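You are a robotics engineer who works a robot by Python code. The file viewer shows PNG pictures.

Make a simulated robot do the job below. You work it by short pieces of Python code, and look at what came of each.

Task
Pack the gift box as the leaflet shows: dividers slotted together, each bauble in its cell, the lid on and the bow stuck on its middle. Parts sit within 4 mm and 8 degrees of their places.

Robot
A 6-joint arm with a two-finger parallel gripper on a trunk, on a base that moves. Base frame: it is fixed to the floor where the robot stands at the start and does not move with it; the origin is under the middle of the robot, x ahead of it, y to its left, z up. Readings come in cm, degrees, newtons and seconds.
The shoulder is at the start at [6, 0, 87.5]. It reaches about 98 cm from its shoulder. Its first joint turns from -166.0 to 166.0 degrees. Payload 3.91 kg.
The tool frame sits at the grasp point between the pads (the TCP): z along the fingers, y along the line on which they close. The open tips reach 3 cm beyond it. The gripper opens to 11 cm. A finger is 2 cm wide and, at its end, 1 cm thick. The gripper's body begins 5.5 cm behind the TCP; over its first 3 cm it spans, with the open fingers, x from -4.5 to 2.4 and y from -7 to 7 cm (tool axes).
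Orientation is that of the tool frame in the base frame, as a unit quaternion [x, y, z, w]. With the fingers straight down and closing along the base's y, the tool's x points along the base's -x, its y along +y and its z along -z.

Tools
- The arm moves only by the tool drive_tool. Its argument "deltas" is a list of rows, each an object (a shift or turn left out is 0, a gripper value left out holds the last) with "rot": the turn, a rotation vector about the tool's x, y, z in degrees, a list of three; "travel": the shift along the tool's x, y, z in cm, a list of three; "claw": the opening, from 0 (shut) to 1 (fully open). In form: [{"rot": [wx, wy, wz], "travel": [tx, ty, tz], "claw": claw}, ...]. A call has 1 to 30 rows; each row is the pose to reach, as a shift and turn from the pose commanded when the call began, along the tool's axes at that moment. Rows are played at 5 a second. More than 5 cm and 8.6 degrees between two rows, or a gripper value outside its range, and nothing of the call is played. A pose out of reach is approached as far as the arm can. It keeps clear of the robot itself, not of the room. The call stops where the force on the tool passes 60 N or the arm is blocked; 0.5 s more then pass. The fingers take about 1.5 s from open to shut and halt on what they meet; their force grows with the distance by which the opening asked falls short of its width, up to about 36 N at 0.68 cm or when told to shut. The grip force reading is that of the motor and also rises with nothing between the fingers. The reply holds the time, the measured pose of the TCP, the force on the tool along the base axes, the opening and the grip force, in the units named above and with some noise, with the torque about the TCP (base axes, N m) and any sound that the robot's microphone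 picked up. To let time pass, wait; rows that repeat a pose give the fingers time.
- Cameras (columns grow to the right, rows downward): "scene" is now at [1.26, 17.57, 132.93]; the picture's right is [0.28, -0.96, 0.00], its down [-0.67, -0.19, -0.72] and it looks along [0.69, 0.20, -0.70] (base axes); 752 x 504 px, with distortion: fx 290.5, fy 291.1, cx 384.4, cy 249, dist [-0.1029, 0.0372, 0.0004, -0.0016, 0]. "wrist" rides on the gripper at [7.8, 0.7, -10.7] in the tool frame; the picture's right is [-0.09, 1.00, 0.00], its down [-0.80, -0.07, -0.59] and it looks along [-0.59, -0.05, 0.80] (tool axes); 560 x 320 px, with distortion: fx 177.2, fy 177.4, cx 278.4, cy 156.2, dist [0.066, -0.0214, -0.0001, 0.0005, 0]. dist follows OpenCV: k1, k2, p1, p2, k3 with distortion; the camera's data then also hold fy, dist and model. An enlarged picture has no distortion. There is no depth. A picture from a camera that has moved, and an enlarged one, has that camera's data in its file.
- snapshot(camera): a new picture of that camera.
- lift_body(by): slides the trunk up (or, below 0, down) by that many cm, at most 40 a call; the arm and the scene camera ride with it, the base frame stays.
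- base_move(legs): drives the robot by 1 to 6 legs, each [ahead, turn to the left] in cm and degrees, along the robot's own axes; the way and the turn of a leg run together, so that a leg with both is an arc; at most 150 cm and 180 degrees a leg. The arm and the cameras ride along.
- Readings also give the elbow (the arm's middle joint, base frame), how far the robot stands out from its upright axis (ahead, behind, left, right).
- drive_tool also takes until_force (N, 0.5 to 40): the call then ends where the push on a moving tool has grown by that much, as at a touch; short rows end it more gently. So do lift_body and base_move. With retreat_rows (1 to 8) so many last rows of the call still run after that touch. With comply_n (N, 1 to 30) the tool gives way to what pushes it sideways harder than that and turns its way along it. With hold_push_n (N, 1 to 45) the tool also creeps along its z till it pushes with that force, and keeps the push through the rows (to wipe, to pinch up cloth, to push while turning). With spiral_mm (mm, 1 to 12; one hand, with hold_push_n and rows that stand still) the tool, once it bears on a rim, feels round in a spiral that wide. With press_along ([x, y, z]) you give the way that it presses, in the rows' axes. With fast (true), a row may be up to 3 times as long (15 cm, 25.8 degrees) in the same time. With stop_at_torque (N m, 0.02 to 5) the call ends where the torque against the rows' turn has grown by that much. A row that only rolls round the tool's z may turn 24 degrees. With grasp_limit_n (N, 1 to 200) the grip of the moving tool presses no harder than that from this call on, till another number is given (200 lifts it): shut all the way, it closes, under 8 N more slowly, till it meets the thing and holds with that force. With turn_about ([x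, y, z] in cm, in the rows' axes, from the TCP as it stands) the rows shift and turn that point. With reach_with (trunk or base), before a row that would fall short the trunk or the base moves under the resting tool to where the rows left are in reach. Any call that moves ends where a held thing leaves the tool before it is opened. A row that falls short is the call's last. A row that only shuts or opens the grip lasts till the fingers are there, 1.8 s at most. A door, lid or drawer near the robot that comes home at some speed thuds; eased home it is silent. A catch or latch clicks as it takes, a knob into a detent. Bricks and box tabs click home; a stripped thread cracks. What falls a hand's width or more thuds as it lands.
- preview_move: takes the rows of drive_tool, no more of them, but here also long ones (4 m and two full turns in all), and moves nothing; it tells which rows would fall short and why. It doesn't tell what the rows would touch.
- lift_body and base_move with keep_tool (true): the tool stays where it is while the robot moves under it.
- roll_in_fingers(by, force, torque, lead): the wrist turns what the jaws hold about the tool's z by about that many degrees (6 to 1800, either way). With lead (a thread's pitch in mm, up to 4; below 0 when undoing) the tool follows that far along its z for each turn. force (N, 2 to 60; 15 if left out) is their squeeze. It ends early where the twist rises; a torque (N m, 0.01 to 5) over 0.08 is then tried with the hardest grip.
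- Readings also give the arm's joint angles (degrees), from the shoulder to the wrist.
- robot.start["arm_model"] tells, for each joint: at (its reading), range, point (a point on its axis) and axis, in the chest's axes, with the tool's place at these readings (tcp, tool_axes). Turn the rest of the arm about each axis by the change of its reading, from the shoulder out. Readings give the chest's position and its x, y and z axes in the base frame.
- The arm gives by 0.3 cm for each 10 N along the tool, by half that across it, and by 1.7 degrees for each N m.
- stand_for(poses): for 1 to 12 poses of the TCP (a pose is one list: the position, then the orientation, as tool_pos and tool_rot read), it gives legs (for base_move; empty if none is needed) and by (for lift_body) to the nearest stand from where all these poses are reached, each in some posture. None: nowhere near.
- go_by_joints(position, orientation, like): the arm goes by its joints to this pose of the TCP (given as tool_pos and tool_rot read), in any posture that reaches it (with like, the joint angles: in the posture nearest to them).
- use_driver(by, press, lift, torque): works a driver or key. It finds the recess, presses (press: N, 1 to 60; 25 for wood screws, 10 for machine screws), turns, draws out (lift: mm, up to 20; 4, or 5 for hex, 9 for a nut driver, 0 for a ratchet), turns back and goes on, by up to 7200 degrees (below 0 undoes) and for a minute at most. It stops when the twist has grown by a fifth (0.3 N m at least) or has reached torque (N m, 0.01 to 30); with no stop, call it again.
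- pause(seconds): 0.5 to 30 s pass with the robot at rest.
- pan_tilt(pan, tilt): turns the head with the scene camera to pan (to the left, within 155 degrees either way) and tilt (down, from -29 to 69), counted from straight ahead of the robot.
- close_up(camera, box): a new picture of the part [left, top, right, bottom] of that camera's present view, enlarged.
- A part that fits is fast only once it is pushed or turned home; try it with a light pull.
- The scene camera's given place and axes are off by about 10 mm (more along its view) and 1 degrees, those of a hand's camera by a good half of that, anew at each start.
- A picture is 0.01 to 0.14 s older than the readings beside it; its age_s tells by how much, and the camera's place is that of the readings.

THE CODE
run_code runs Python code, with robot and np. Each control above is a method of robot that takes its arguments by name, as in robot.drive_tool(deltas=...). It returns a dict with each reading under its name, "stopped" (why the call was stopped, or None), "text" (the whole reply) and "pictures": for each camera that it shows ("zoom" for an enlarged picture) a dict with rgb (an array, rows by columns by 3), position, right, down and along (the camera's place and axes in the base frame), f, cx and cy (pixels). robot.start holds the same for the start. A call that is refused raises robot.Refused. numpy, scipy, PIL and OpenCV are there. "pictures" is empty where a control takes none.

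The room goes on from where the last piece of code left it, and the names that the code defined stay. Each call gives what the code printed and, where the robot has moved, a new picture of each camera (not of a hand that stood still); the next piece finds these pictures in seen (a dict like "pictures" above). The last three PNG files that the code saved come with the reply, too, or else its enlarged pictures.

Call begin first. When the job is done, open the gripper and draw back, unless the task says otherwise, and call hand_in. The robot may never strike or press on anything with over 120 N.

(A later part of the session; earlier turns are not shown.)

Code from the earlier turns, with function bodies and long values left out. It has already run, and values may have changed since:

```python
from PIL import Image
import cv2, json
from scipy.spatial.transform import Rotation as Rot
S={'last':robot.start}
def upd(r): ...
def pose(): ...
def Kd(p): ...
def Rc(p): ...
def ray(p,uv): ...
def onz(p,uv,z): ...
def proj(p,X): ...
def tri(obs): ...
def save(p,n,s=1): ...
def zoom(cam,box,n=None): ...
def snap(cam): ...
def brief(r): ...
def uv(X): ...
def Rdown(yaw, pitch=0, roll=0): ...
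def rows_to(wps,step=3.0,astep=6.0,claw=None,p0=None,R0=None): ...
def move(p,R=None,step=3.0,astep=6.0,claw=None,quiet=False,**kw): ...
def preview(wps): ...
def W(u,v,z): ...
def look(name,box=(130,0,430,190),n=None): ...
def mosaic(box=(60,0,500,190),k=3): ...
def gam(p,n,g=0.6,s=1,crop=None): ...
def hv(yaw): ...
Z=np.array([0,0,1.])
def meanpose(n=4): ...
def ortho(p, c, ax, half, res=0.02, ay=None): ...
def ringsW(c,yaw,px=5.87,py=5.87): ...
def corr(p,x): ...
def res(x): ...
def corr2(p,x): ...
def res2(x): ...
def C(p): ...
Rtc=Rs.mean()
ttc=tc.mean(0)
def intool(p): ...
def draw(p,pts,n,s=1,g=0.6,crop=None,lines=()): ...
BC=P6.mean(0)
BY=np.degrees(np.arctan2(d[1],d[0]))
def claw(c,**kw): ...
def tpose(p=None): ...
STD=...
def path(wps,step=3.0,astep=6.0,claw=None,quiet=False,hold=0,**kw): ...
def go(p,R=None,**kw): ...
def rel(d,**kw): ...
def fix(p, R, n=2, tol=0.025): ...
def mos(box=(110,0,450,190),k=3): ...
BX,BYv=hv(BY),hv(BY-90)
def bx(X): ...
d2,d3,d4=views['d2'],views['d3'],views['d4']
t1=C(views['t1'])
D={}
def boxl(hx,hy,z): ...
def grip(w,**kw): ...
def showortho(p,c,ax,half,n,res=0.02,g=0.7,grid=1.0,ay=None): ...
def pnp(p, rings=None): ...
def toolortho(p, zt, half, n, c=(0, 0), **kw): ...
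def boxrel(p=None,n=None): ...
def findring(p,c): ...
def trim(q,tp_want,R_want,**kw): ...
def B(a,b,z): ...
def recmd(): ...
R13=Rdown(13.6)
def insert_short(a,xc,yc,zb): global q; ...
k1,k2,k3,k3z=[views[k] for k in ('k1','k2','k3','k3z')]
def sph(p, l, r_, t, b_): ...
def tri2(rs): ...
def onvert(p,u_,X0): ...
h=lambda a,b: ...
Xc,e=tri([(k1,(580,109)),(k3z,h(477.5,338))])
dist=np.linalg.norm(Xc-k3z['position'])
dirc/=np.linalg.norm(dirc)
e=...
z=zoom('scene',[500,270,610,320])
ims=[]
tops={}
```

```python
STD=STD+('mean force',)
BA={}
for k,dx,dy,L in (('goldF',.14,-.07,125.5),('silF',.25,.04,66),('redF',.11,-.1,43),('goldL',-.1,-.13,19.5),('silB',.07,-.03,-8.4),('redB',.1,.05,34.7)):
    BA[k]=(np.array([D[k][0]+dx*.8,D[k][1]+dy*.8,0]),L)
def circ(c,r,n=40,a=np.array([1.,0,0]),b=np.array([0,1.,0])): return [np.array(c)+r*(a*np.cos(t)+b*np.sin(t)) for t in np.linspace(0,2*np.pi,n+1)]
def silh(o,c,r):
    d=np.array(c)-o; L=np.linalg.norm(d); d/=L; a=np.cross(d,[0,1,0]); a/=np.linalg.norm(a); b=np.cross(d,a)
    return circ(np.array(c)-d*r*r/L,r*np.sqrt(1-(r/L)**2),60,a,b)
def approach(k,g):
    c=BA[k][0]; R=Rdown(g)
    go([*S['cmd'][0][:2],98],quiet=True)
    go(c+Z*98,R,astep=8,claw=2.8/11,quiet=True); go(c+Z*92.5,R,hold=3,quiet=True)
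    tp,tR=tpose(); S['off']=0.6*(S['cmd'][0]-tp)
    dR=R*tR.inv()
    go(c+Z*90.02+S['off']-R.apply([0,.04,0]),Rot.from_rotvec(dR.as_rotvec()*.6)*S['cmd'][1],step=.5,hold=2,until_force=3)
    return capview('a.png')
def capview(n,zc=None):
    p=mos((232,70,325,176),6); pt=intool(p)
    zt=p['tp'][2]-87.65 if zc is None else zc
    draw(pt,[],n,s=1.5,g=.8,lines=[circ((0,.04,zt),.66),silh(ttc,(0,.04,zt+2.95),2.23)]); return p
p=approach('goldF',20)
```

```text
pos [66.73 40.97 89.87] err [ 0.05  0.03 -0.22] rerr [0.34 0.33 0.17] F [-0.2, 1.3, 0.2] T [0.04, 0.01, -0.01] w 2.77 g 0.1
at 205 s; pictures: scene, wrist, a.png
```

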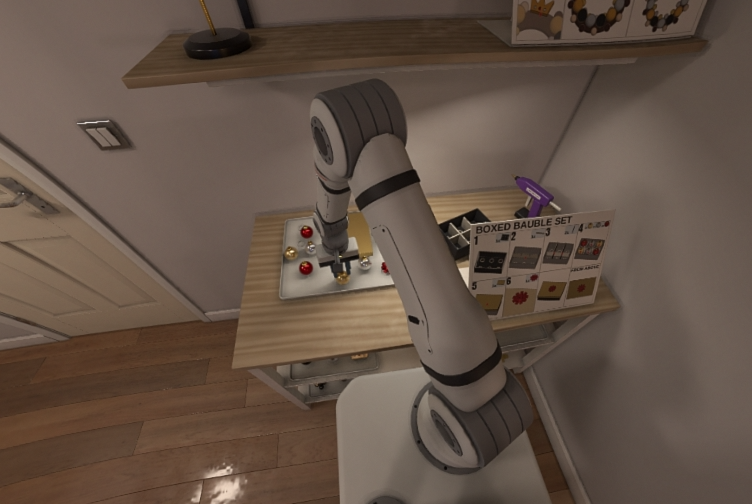

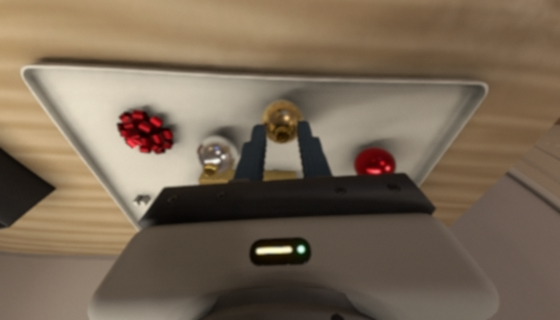

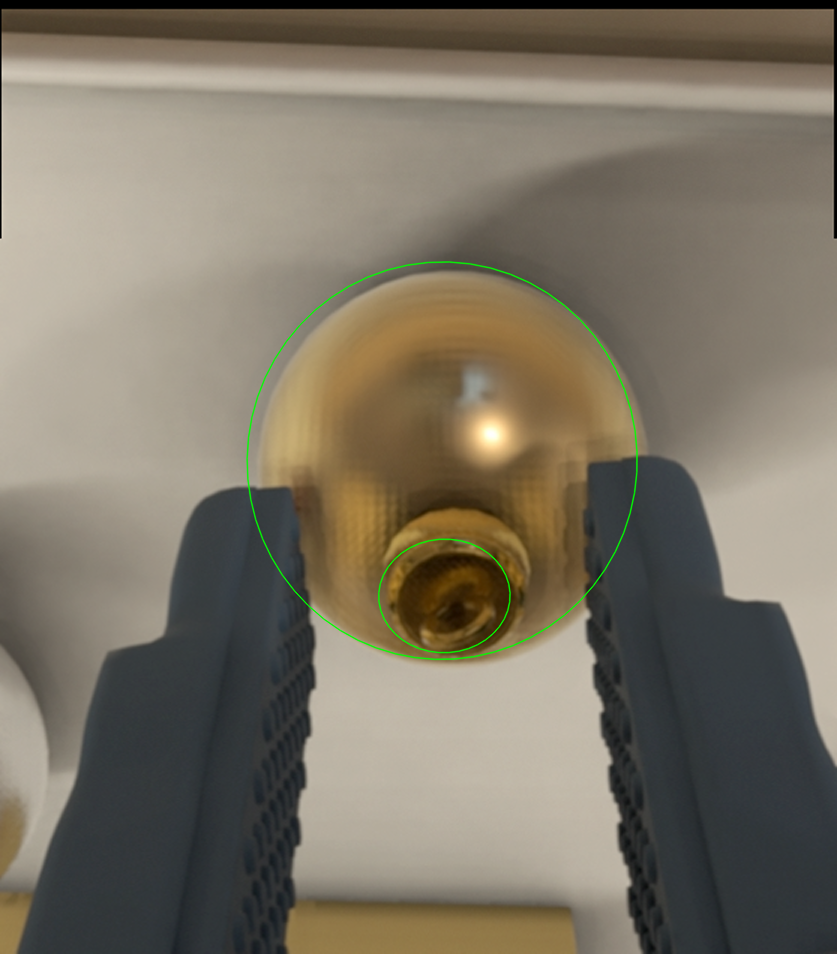

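```python
from scipy.ndimage import map_coordinates
def pj(p,X):
    cc=(np.array(X)-p['position'])@Rc(p); return np.c_[cc[:,0]/cc[:,2]*p['f']+p['cx'],cc[:,1]/cc[:,2]*p['f']+p['cy']]
def fitsph(p,zs,rng=0.6):
    pt=intool(p); im=cv2.GaussianBlur(p['rgb'].astype(np.float32),(0,0),1.0)
    def sc(x,y):
        a=pj(pt,silh(ttc,(x,y,zs),2.23-.035)); b=pj(pt,silh(ttc,(x,y,zs),2.23+.035))
        m=a[:,1]<pj(pt,[(1,0,3)])[0,1]-14
        d=[map_coordinates(im[...,c],[a[m,1],a[m,0]],order=1)-map_coordinates(im[...,c],[b[m,1],b[m,0]],order=1) for c in range(3)]
        return np.sqrt(np.linalg.norm(d,axis=0)).mean()
    best=max((sc(x,y),x,y) for x in np.arange(-rng,rng+.01,.05) for y in np.arange(-rng,rng+.01,.05))
    best=max((sc(x,y),x,y) for x in best[1]+np.arange(-.05,.051,.01) for y in best[2]+np.arange(-.05,.051,.01))
    return best
def centre_and_pick(p):
    zs=p['tp'][2]-84.7
    s,x,y=fitsph(p,zs); print('sphere in tool',round(s,2),round(x,2),round(y,2),'zs',zs)
    assert abs(x)<.4 and abs(y)<.4
    d=S['cmd'][1].apply([x,y-.04,0])+Z*0.5*(89.97-p['tp'][2])
    rel(d,hold=1,quiet=True); S['zs']=(tpose()[0][2]+p['tp'][2]+d[2])/2-84.7
    grip(0,grasp_limit_n=8)
    rel(Z*1.0,step=.3,quiet=True); r=rel(Z*7,step=2,hold=1)
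    p=capview('b.png',S['zs']-2.95); s,x,y=fitsph(p,S['zs']); print('held: sphere in tool',round(s,2),round(x,2),round(y,2),S['zs'])
    S['sp']=np.array([x,y,S['zs']]); return r
r=centre_and_pick(p)
```

```text
sphere in tool 7.1 -0.11 0.15 zs 5.171373654468937
grip w 1.33 g 8.8 F [-0.3, 0.5, 0.6] T [0.03, 0.04, -0.01] []
pos [66.63 41.17 98.09] err [-0.11  0.08 -0.05] rerr [0.35 0.4  0.25] F [0.6, -0.8, -0.4] T [0.04, 0.01, 0.0] w 1.33 g 9.5 
held: sphere in tool 8.22 0.02 0.04 5.27331804772173
at 209 s; pictures: scene, wrist, b.png
```

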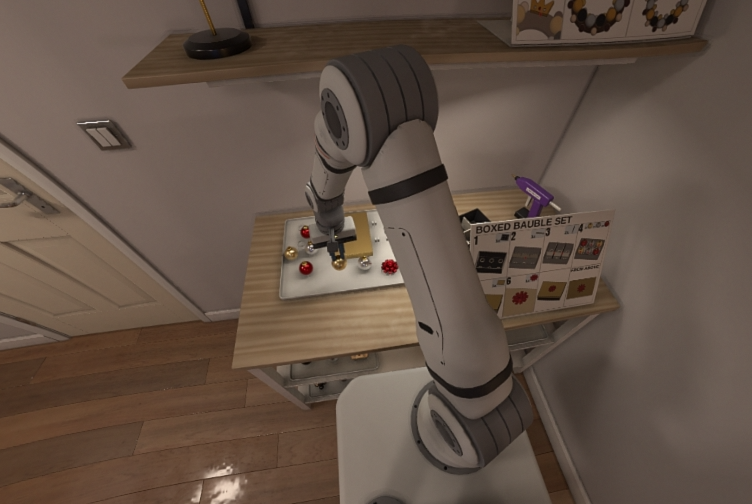

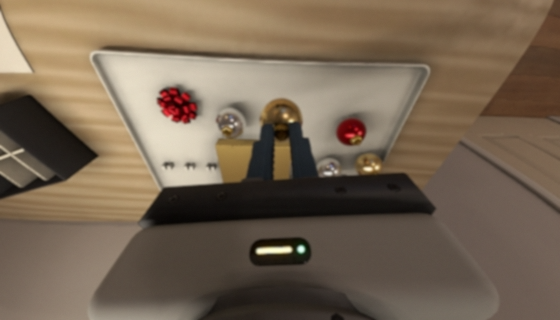

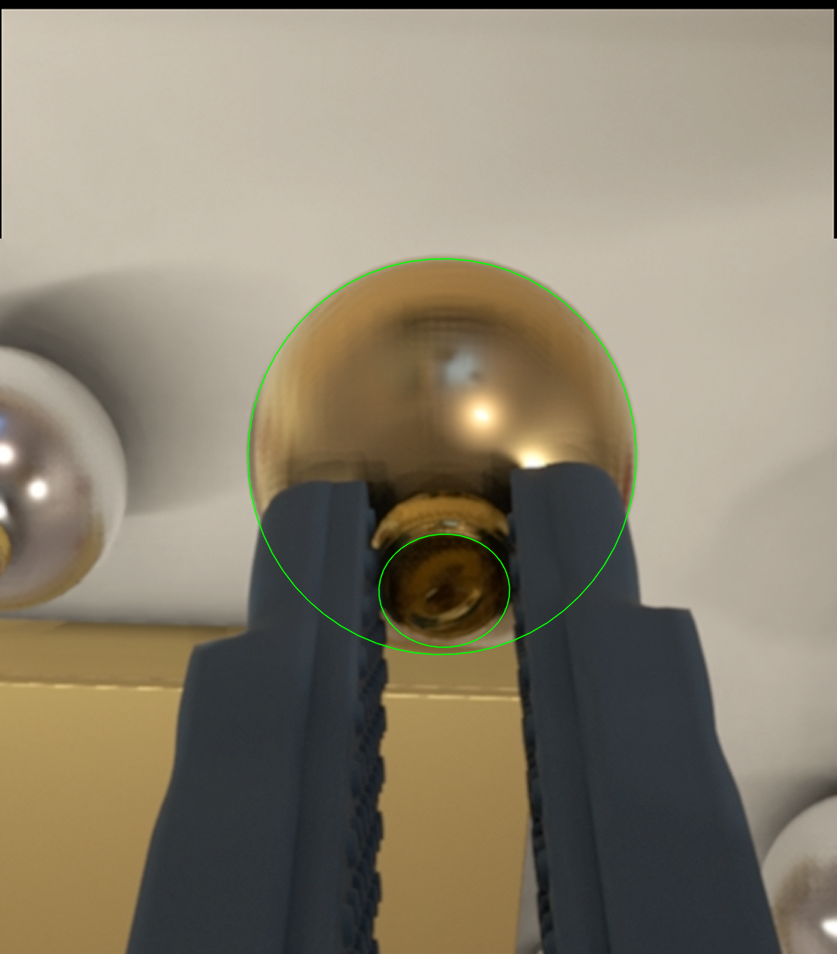

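```python
free={(a,b) for a in (-5.9,0,5.9) for b in (-2.95,2.95)}
def locate(n=None):
    p=mos((150,0,410,150),3)
    rings=[B(a,b,BC[2]) for a,b in free]
    if any(findring(p,c) is not None for c in rings):
        q=pnp(p,rings)
        if q['rms']>0.5 or np.abs(q['dx'][:3]).max()>.35: print('pnp rejected',q['dx'],q['rms']); q=p; q['n']=0
    else: q=p; q['n']=0
    Rt=Rot.from_matrix(Rc(q))*Rtc.inv(); q['tp'],q['tR']=q['position']-Rt.apply(ttc),Rt
    if n: gam(p,n)
    return q
def place(k,g,a,b):
    y=g+((BY-BA[k][1]+90)%180-90); 
    if k=='goldL': y=g+((BY-BA[k][1])%180-180)
    R=Rdown(y); print('yaw',y)
    path([(W(87,3,98),R),(B(a,b,98)-R.apply([*S['sp'][:2],0]),R)],step=2.5,astep=6,hold=1,quiet=True)
    for zz in (94.6,91.0):
        q=locate(); e=bx(q['tp']+q['tR'].apply(S['sp'])); wgt=1 if q['n']>=2 else .6
        print('rings',q['n'],'sphere at',e,'tilt',(q['tR']*R.inv()).as_rotvec(degrees=True))
        d=(BX*(a-e[0])+BYv*(b-e[1]))*wgt; d[2]=zz-q['tp'][2]
        r=rel(d,step=.6,hold=1,until_force=2.5,quiet=True)
        if r['stopped']: return r
    q=locate(); e=bx(q['tp']+q['tR'].apply(S['sp'])); wgt=1 if q['n']>=2 else .5; print('rings',q['n'],'sphere at',e)
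    rel((BX*(a-e[0])+BYv*(b-e[1]))*wgt,hold=1,quiet=True)
    r=rel(Z*(-1.5),step=.07,until_force=1.5)
    q=locate('a.png'); print('down: sphere at',bx(q['tp']+q['tR'].apply(S['sp'])))
    return r
r=place('goldF',20,-5.9,2.95)
```

```text
yaw 16.825283171261958
rings 5 sphere at [-5.86  2.9  92.37] tilt [0.31 0.2  0.09]
rings 4 sphere at [-5.9   3.01 89.38] tilt [0.24 0.23 0.06]
rings 4 sphere at [-5.86  2.98 85.66]
  >> ["stopped in row 15: the force on the tool changed by as much as was asked; the commanded pose now lies on the row's line, as far along as the tool got"]
pos [92.72 -2.15 90.22] err [0. 0. 0.] rerr [0. 0. 0.] F [-0.4, 0.0, 1.5] T [0.0, -0.03, 0.02] w 1.33 g 9.4 STOP
down: sphere at [-5.87  2.94 84.85]
at 222 s; pictures: scene, wrist, a.png
```

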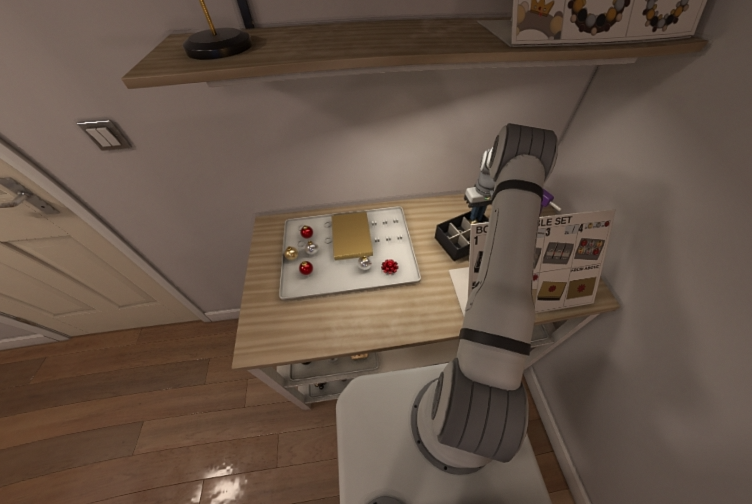

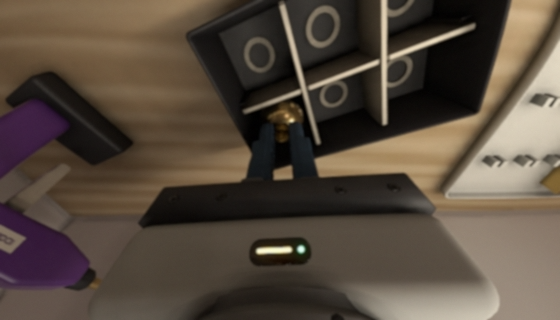

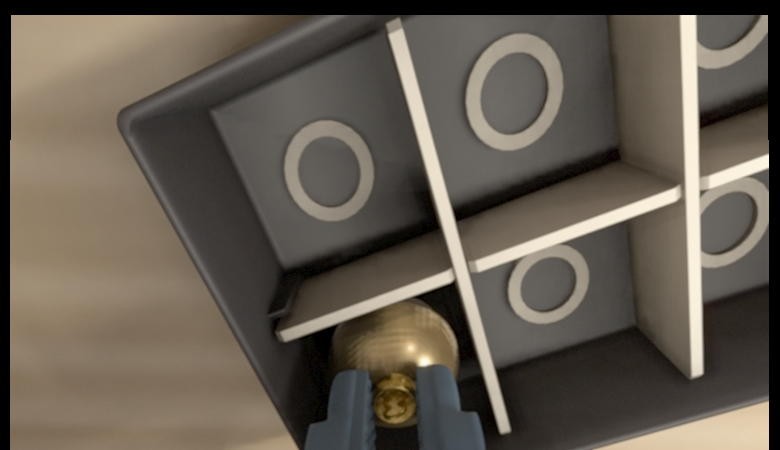

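```python
def release(a,b):
    grip(2.3); rel(Z*2.5,step=.6,quiet=True); go([*S['cmd'][0][:2],98],quiet=True,hold=1); free.discard((a,b))
    p=mos((187,0,373,150),4); gam(p,'c.png')
    go(W(87,3,98),quiet=True)
release(-5.9,2.95)
p=approach('silB',50)
r=centre_and_pick(p)
```

```text
grip w 2.3 g 0.1 F [-0.8, 0.3, -1.0] T [-0.01, 0.0, 0.04] []
pos [77.53 53.52 89.88] err [ 0.04  0.07 -0.32] rerr [-0.33 -0.23  0.17] F [-0.8, -0.1, 0.5] T [0.02, 0.01, -0.01] w 2.83 g 0.0 
sphere in tool 7.85 -0.01 0.05 zs 5.184870679936324
grip w 1.34 g 8.4 F [0.5, 0.1, 0.6] T [-0.05, -0.02, -0.01] []
pos [77.58 53.48 98.05] err [ 0.09  0.02 -0.2 ] rerr [-0.43 -0.15 -0.1 ] F [-0.6, 0.4, -0.5] T [0.0, 0.01, -0.04] w 1.34 g 8.4 
held: sphere in tool 5.07 -0.09 0.09 5.21663177460843
at 237 s; pictures: scene, wrist, c.png, a.png, b.png
```

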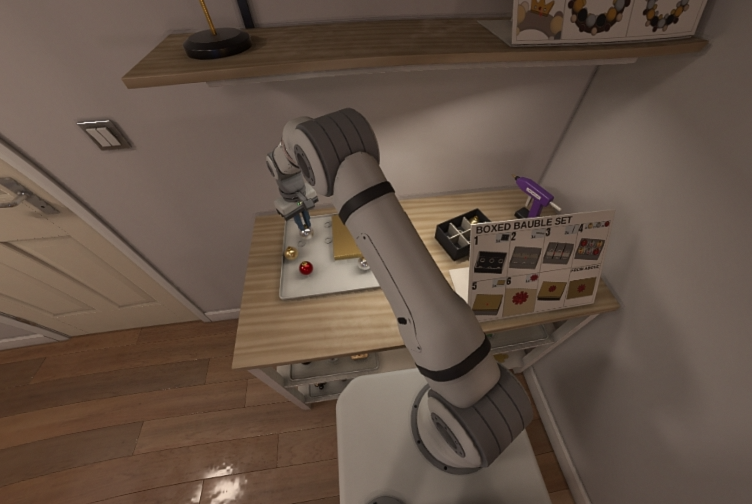

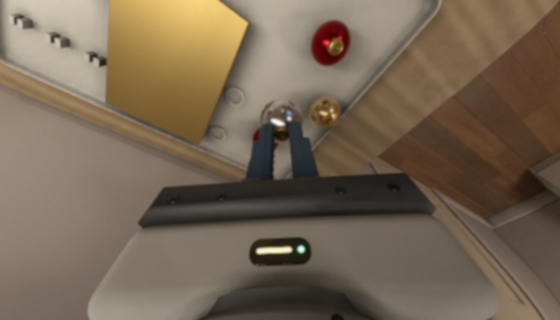

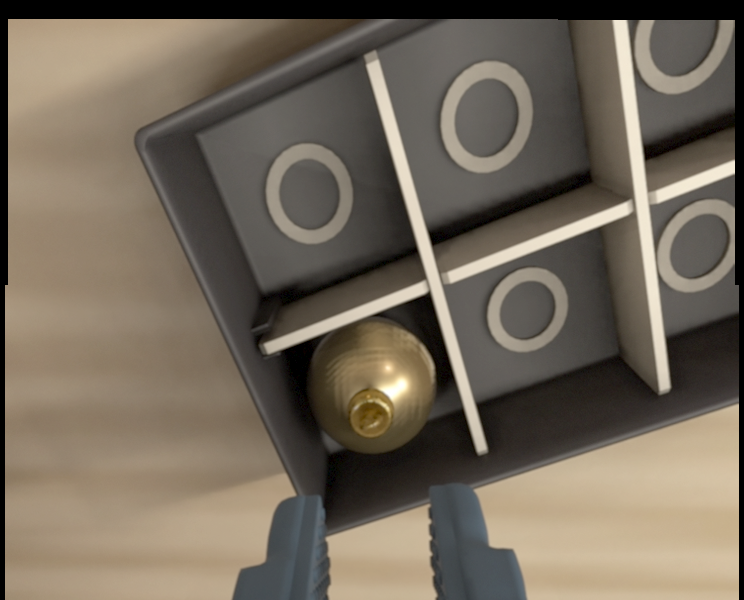

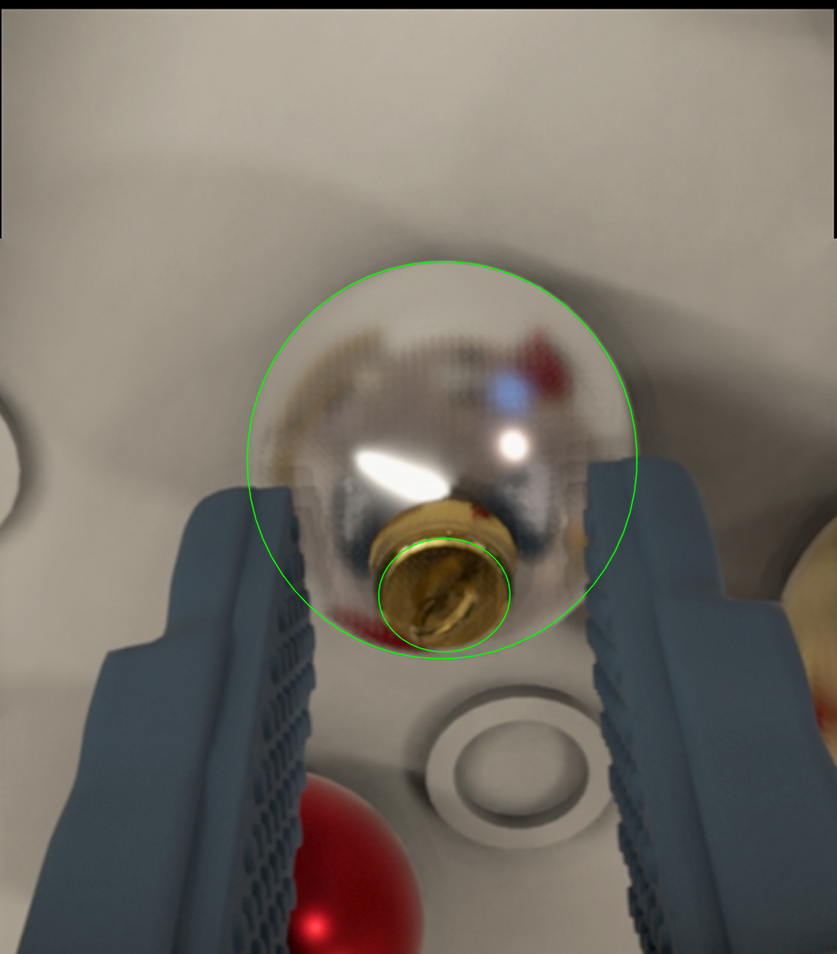

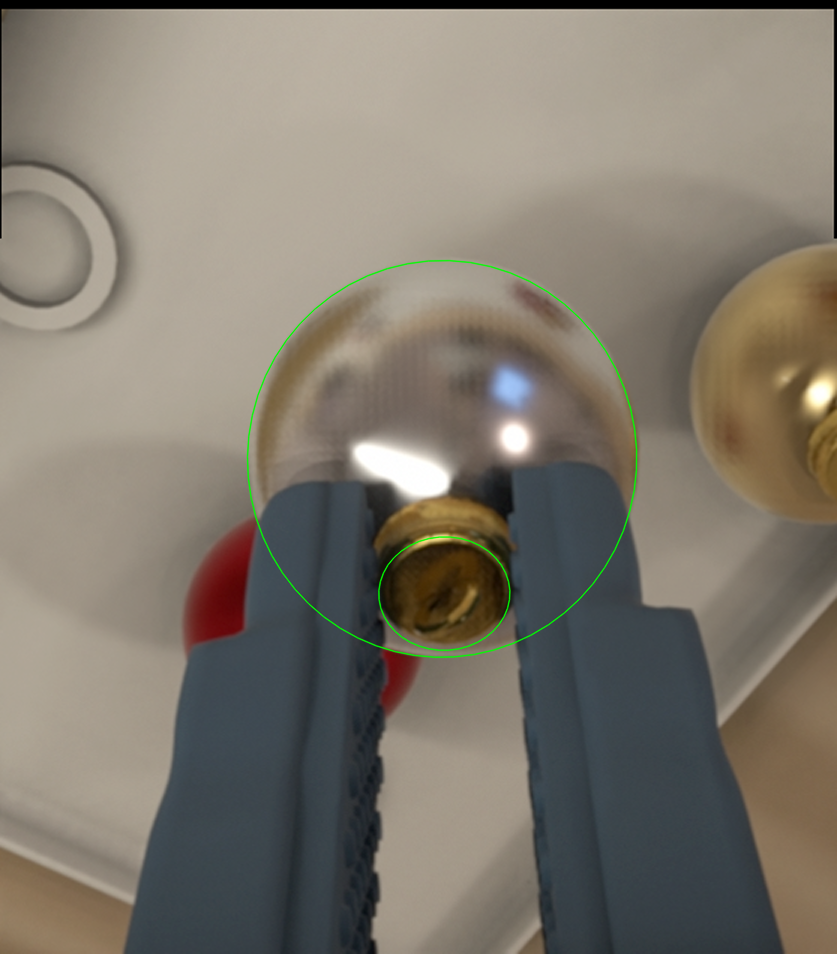

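```python
S['sp']=np.array([0,.04,5.22])
r=place('silB',50,0,2.95)
assert abs(tpose()[0][2]-90.1)<.3
release(0,2.95)
p=approach('redB',-10)
r=centre_and_pick(p)
```

```text
yaw 0.7252831712619638
rings 5 sphere at [ 0.03  2.74 92.68] tilt [-0.    0.18 -0.08]
rings 4 sphere at [-0.03  2.97 89.31] tilt [-0.    0.22 -0.1 ]
rings 4 sphere at [-0.06  3.02 85.74]
  >> ["stopped in row 16: the force on the tool changed by as much as was asked; the commanded pose now lies on the row's line, as far along as the tool got"]
pos [89.48  3.02 90.12] err [0. 0. 0.] rerr [0. 0. 0.] F [-0.3, -0.7, 0.5] T [0.0, 0.0, -0.03] w 1.34 g 8.5 STOP
down: sphere at [-0.01  2.96 84.91]
grip w 2.35 g 0.0 F [0.7, -0.1, -0.5] T [0.02, 0.0, 0.0] []
pos [84.3  56.84 89.95] err [ 0.12 -0.16 -0.09] rerr [-0.37 -0.14  0.07] F [-0.2, 0.0, -0.6] T [0.0, 0.01, 0.0] w 2.83 g 0.0 
sphere in tool 6.09 -0.03 0.05 zs 5.2486386826230245
grip w 1.33 g 8.3 F [-0.7, -0.9, 0.8] T [0.0, 0.03, 0.02] []
pos [84.15 56.85 97.93] err [-0.06 -0.16 -0.12] rerr [-0.39 -0.02  0.03] F [0.3, 0.7, 0.4] T [0.02, 0.05, -0.02] w 1.33 g 7.8 
held: sphere in tool 9.86 0.02 0.05 5.258951945852488
at 266 s; pictures: scene, wrist, c.png, a.png, b.png
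```

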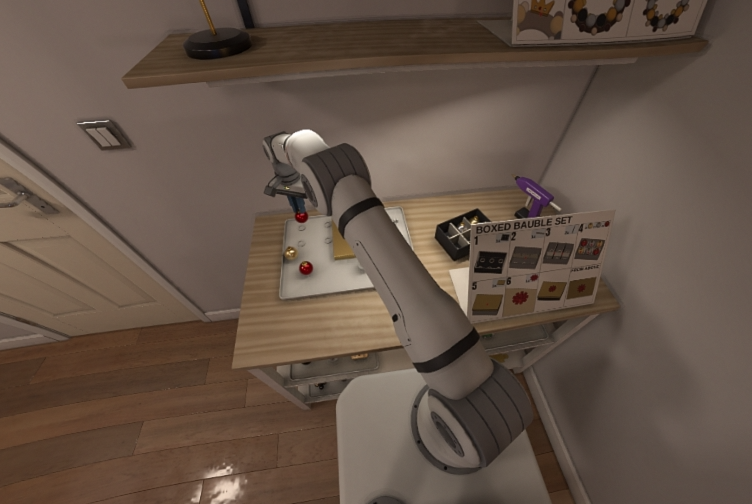

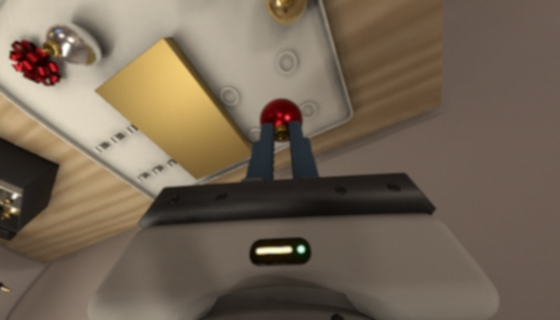

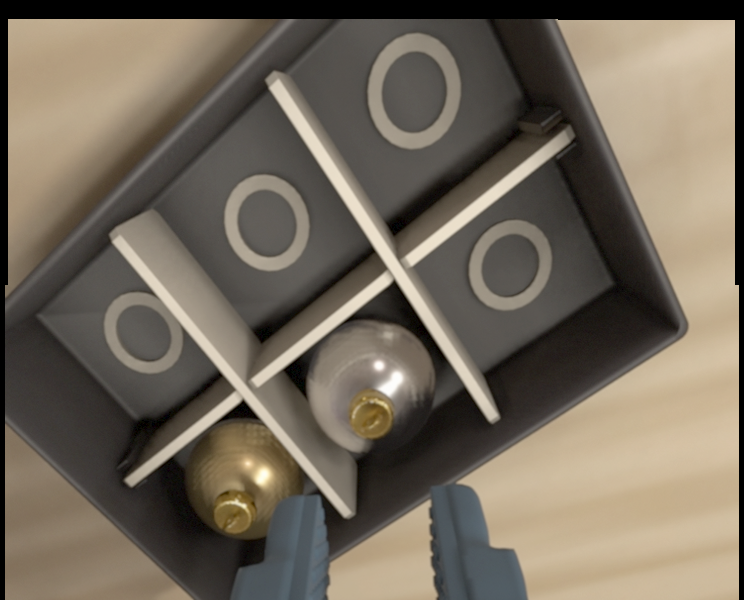

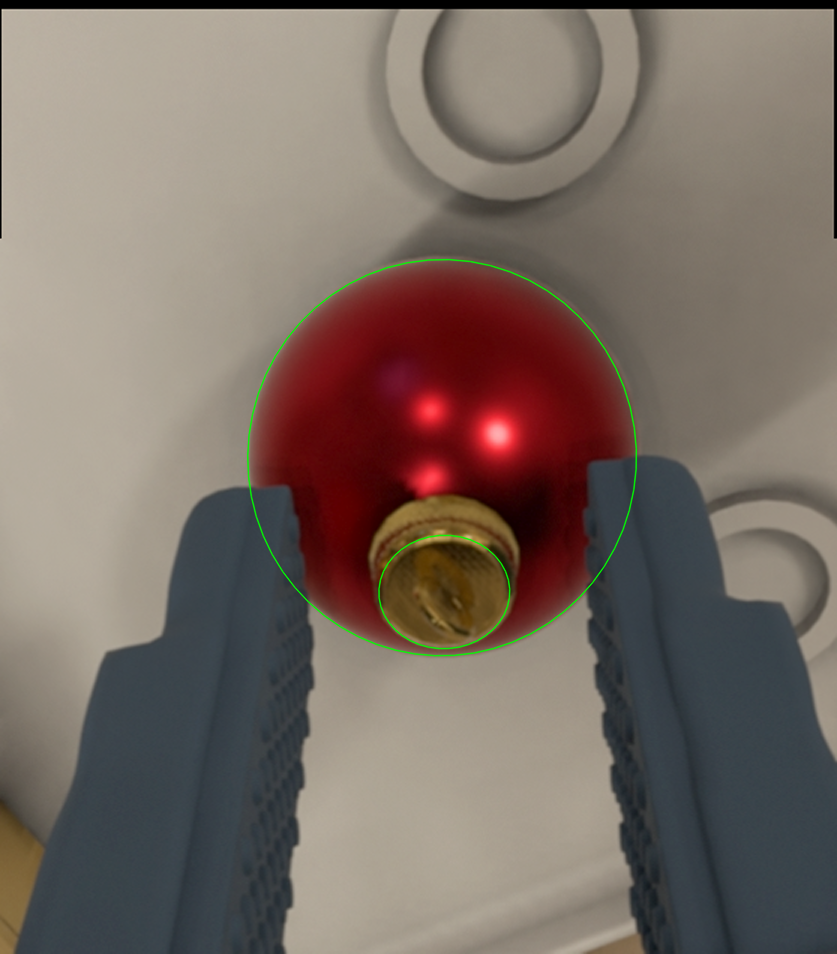

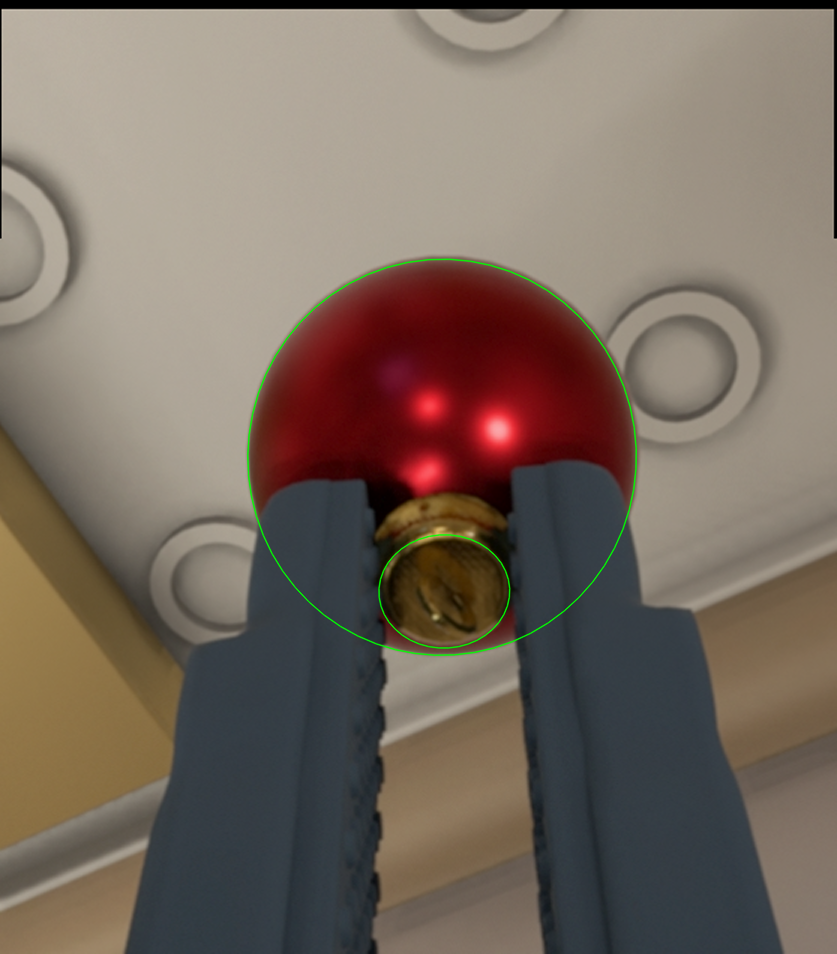

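```python
r=place('redB',-10,5.9,2.95)
assert abs(tpose()[0][2]-90.1)<.3
release(5.9,2.95)
p=approach('goldL',50)
r=centre_and_pick(p)
```

```text
yaw 77.62528317126197
rings 3 sphere at [ 5.84  2.73 92.71] tilt [ 0.01 -0.22 -0.1 ]
rings 3 sphere at [ 5.9   3.03 89.32] tilt [-0.06 -0.19 -0.14]
rings 2 sphere at [ 5.82  2.98 85.78]
  >> ["stopped in row 17: the force on the tool changed by as much as was asked; the commanded pose now lies on the row's line, as far along as the tool got"]
pos [86.36  7.96 90.14] err [0. 0. 0.] rerr [0. 0. 0.] F [-0.2, 0.2, 2.2] T [-0.01, 0.02, 0.0] w 1.33 g 8.5 STOP
down: sphere at [ 5.95  2.95 84.87]
grip w 2.33 g 0.0 F [0.1, -0.2, -0.2] T [0.02, 0.0, 0.01] []
pos [74.57 59.65 89.95] err [-0.02 -0.13 -0.14] rerr [ 0.09 -0.01  0.01] F [0.2, 0.5, 0.0] T [-0.03, -0.02, 0.01] w 2.81 g 0.1 
sphere in tool 6.47 -0.19 -0.07 zs 5.252232419629948
grip w 1.3 g 8.5 F [-0.1, 0.1, 1.2] T [-0.01, 0.04, -0.04] []
pos [74.77 59.72 97.92] err [-0.03 -0.14 -0.18] rerr [-0.05 -0.06  0.14] F [0.2, 0.5, 0.1] T [0.03, 0.0, -0.01] w 1.3 g 8.7 
held: sphere in tool 5.54 -0.03 0.06 5.2819715321244445
at 294 s; pictures: scene, wrist, c.png, a.png, b.png
```

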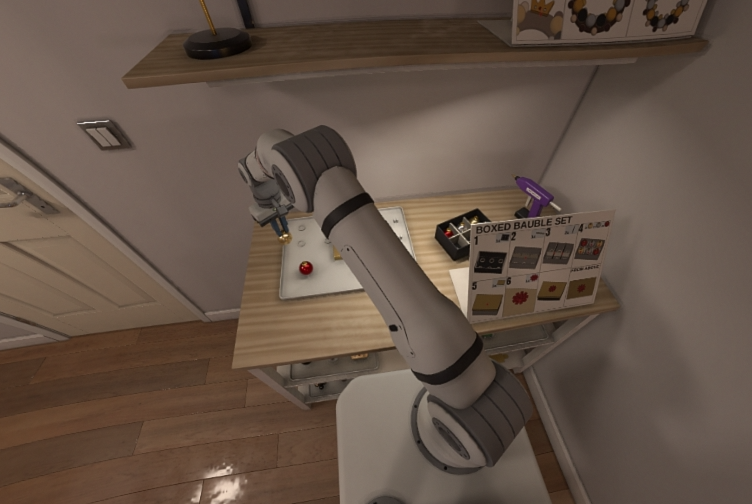

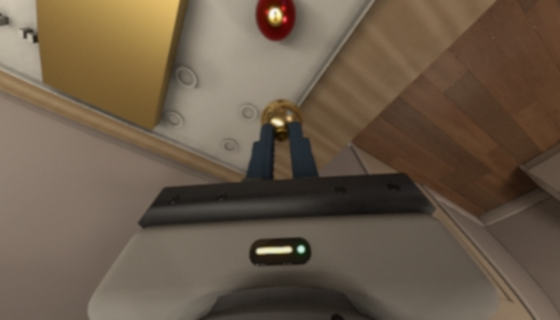

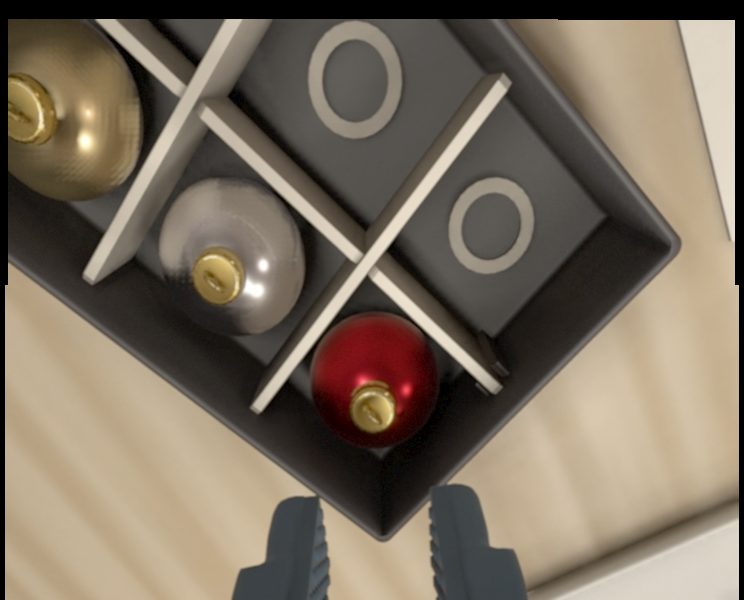

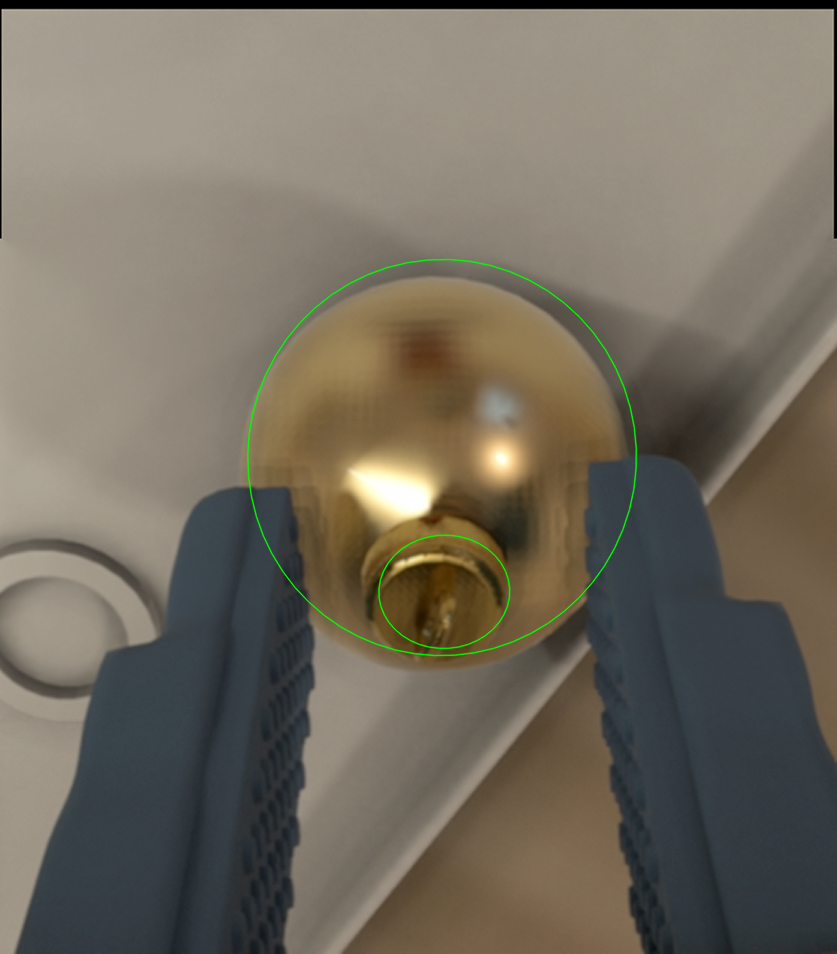

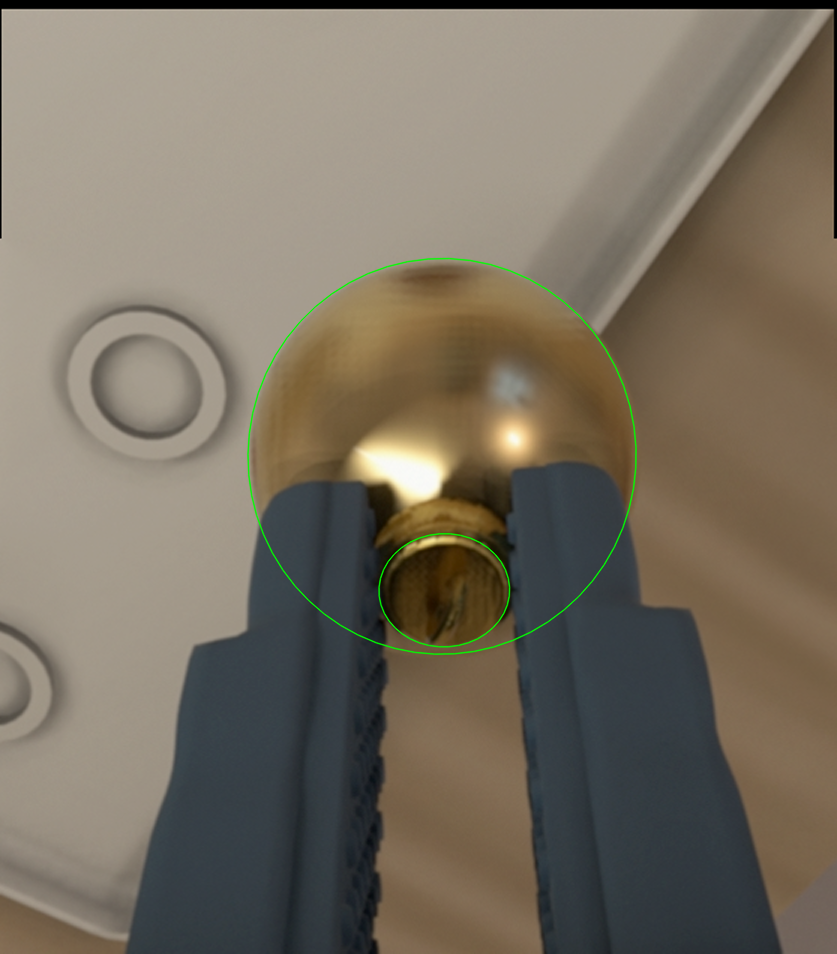

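```python
r=place('goldL',50,5.9,-2.95)
assert abs(tpose()[0][2]-90.1)<.3
release(5.9,-2.95)
p=approach('silF',5)
r=centre_and_pick(p)
```

```text
yaw -27.174716828738042
rings 1 sphere at [ 5.75 -3.15 92.7 ] tilt [-0.13 -0.25 -0.14]
rings 0 sphere at [ 5.9  -2.94 89.26] tilt [-0.27 -0.29 -0.06]
rings 0 sphere at [ 5.9  -2.79 85.62]
  >> ["stopped in row 15: the force on the tool changed by as much as was asked; the commanded pose now lies on the row's line, as far along as the tool got"]
pos [81.26  4.6  90.18] err [0. 0. 0.] rerr [0. 0. 0.] F [0.4, -0.5, 1.1] T [-0.03, 0.01, 0.0] w 1.3 g 7.7 STOP
down: sphere at [ 5.84 -2.95 84.89]
grip w 2.31 g 0.1 F [-0.3, -0.2, -1.3] T [0.02, -0.02, -0.01] []
pos [72.69 35.08 90.24] err [-0.03  0.03  0.19] rerr [ 0.21  0.18 -0.17] F [0.0, 0.2, -0.4] T [0.0, 0.0, 0.01] w 2.81 g 0.1 
sphere in tool 7.23 0.01 -0.09 zs 5.540826868428894
grip w 1.33 g 8.7 F [0.3, -0.2, 0.3] T [0.02, 0.04, 0.02] []
pos [72.73 34.95 98.08] err [0.01 0.04 0.16] rerr [ 0.23  0.22 -0.11] F [-0.5, 0.3, -0.7] T [0.0, 0.0, 0.02] w 1.33 g 8.4 
held: sphere in tool 6.01 -0.04 0.05 5.33765256974651
at 321 s; pictures: scene, wrist, c.png, a.png, b.png
```

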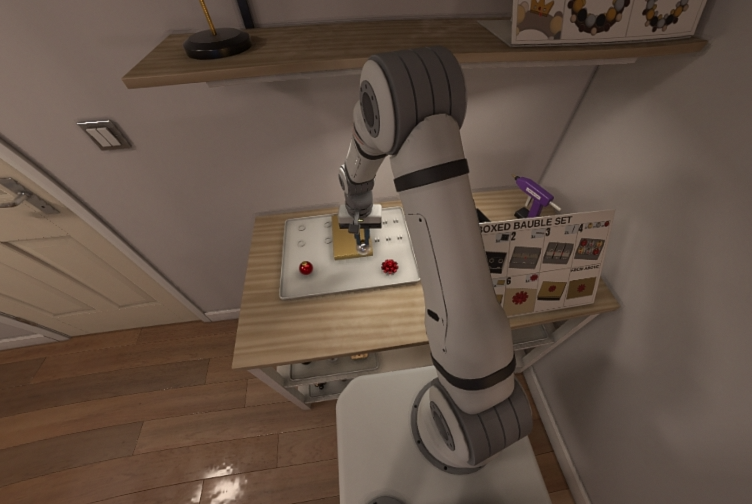

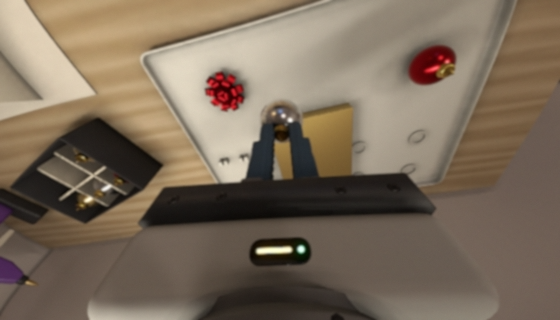

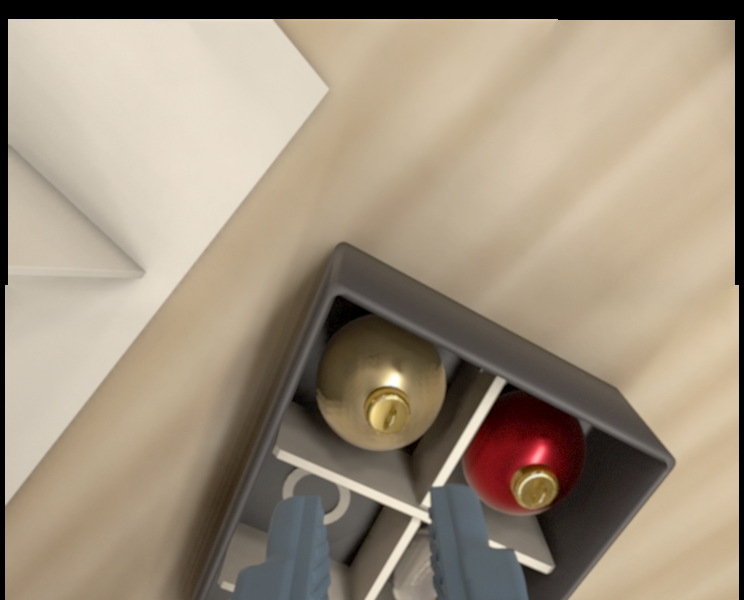

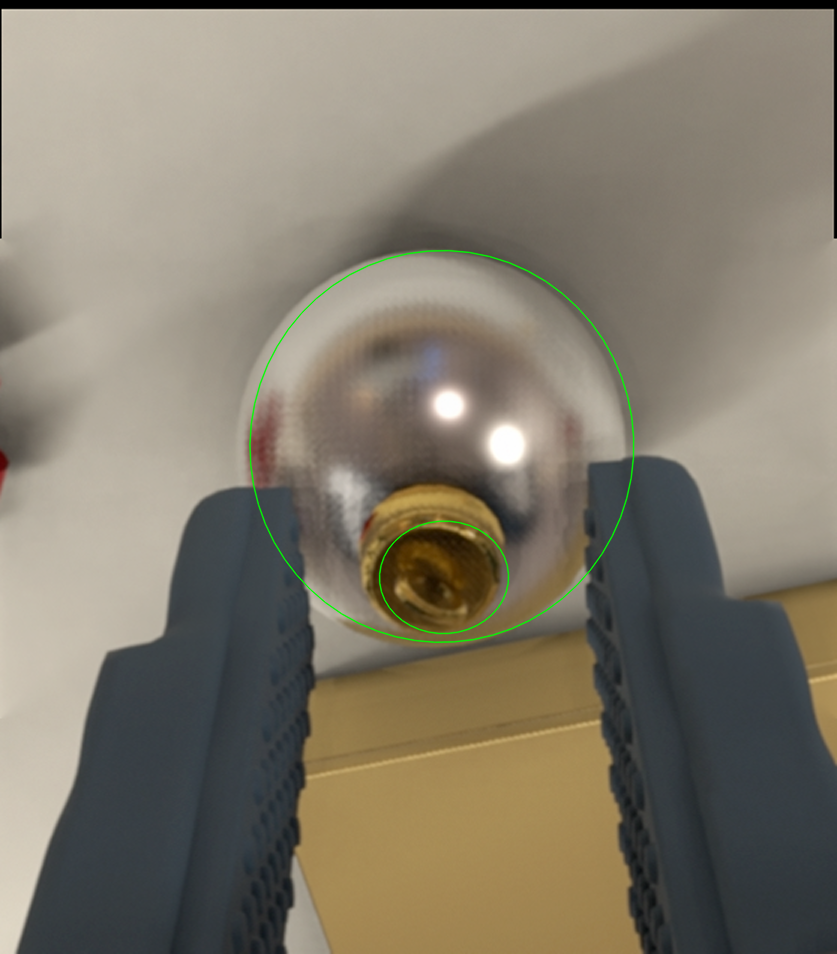

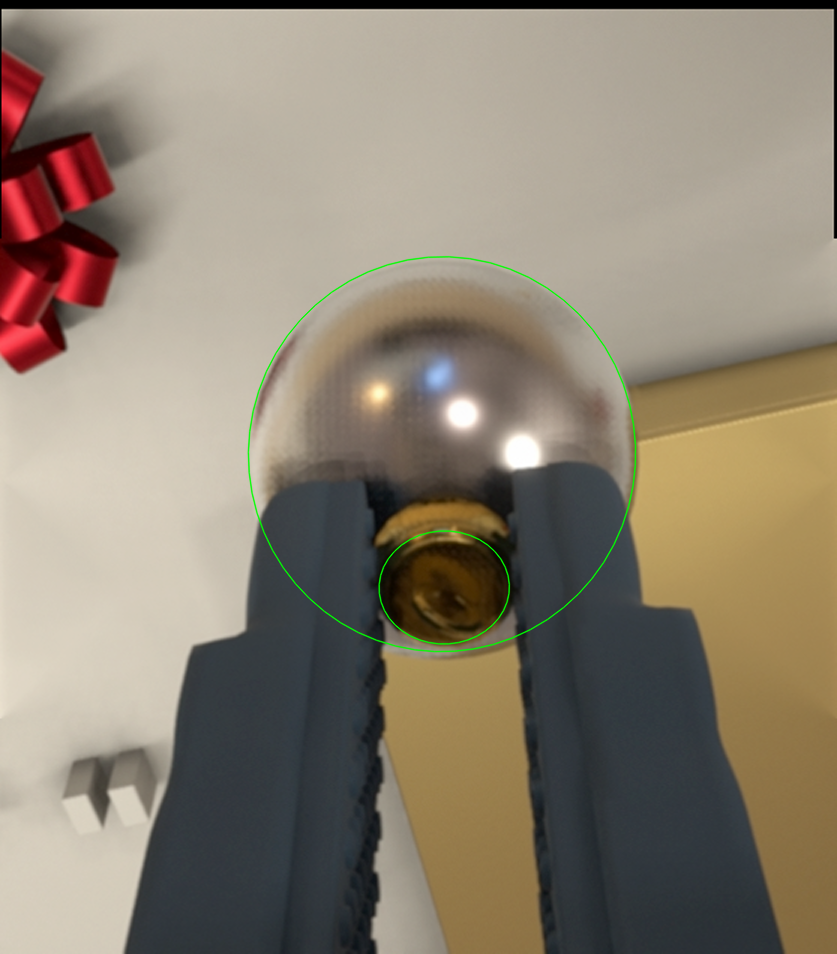

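```python
r=place('silF',5,0,-2.95)
assert abs(tpose()[0][2]-90.15)<.3
release(0,-2.95)
p=approach('redF',10)
r=centre_and_pick(p)
```

```text
yaw 61.32528317126196
rings 2 sphere at [-0.03 -2.97 92.59] tilt [ 0.2   0.1  -0.15]
rings 1 sphere at [ 0.12 -2.98 89.24] tilt [ 0.18  0.05 -0.15]
rings 1 sphere at [ 0.07 -2.94 85.58]
  >> ["stopped in row 16: the force on the tool changed by as much as was asked; the commanded pose now lies on the row's line, as far along as the tool got"]
pos [84.54 -0.39 90.14] err [0. 0. 0.] rerr [0. 0. 0.] F [-0.7, -0.7, 0.5] T [-0.03, -0.01, 0.04] w 1.33 g 8.9 STOP
down: sphere at [-0.02 -2.97 84.78]
grip w 2.34 g 0.0 F [0.2, -0.5, -1.1] T [-0.02, 0.04, 0.0] []
pos [69.33 53.34 89.97] err [-0.12 -0.02 -0.14] rerr [ 0.21  0.57 -0.14] F [0.6, -0.1, 0.1] T [0.03, 0.02, -0.02] w 2.86 g 0.1 
sphere in tool 5.87 -0.05 0.16 zs 5.267116044198289
grip w 1.32 g 8.3 F [-0.9, 0.9, 1.0] T [0.01, 0.0, 0.01] []
pos [69.57 53.42 97.94] err [ 0.09 -0.07 -0.17] rerr [-0.17  0.52 -0.03] F [-0.4, -0.5, 0.8] T [0.01, -0.02, 0.01] w 1.32 g 8.2 
held: sphere in tool 10.3 0.1 0.06 5.324559582682014
at 349 s; pictures: scene, wrist, c.png, a.png, b.png
```

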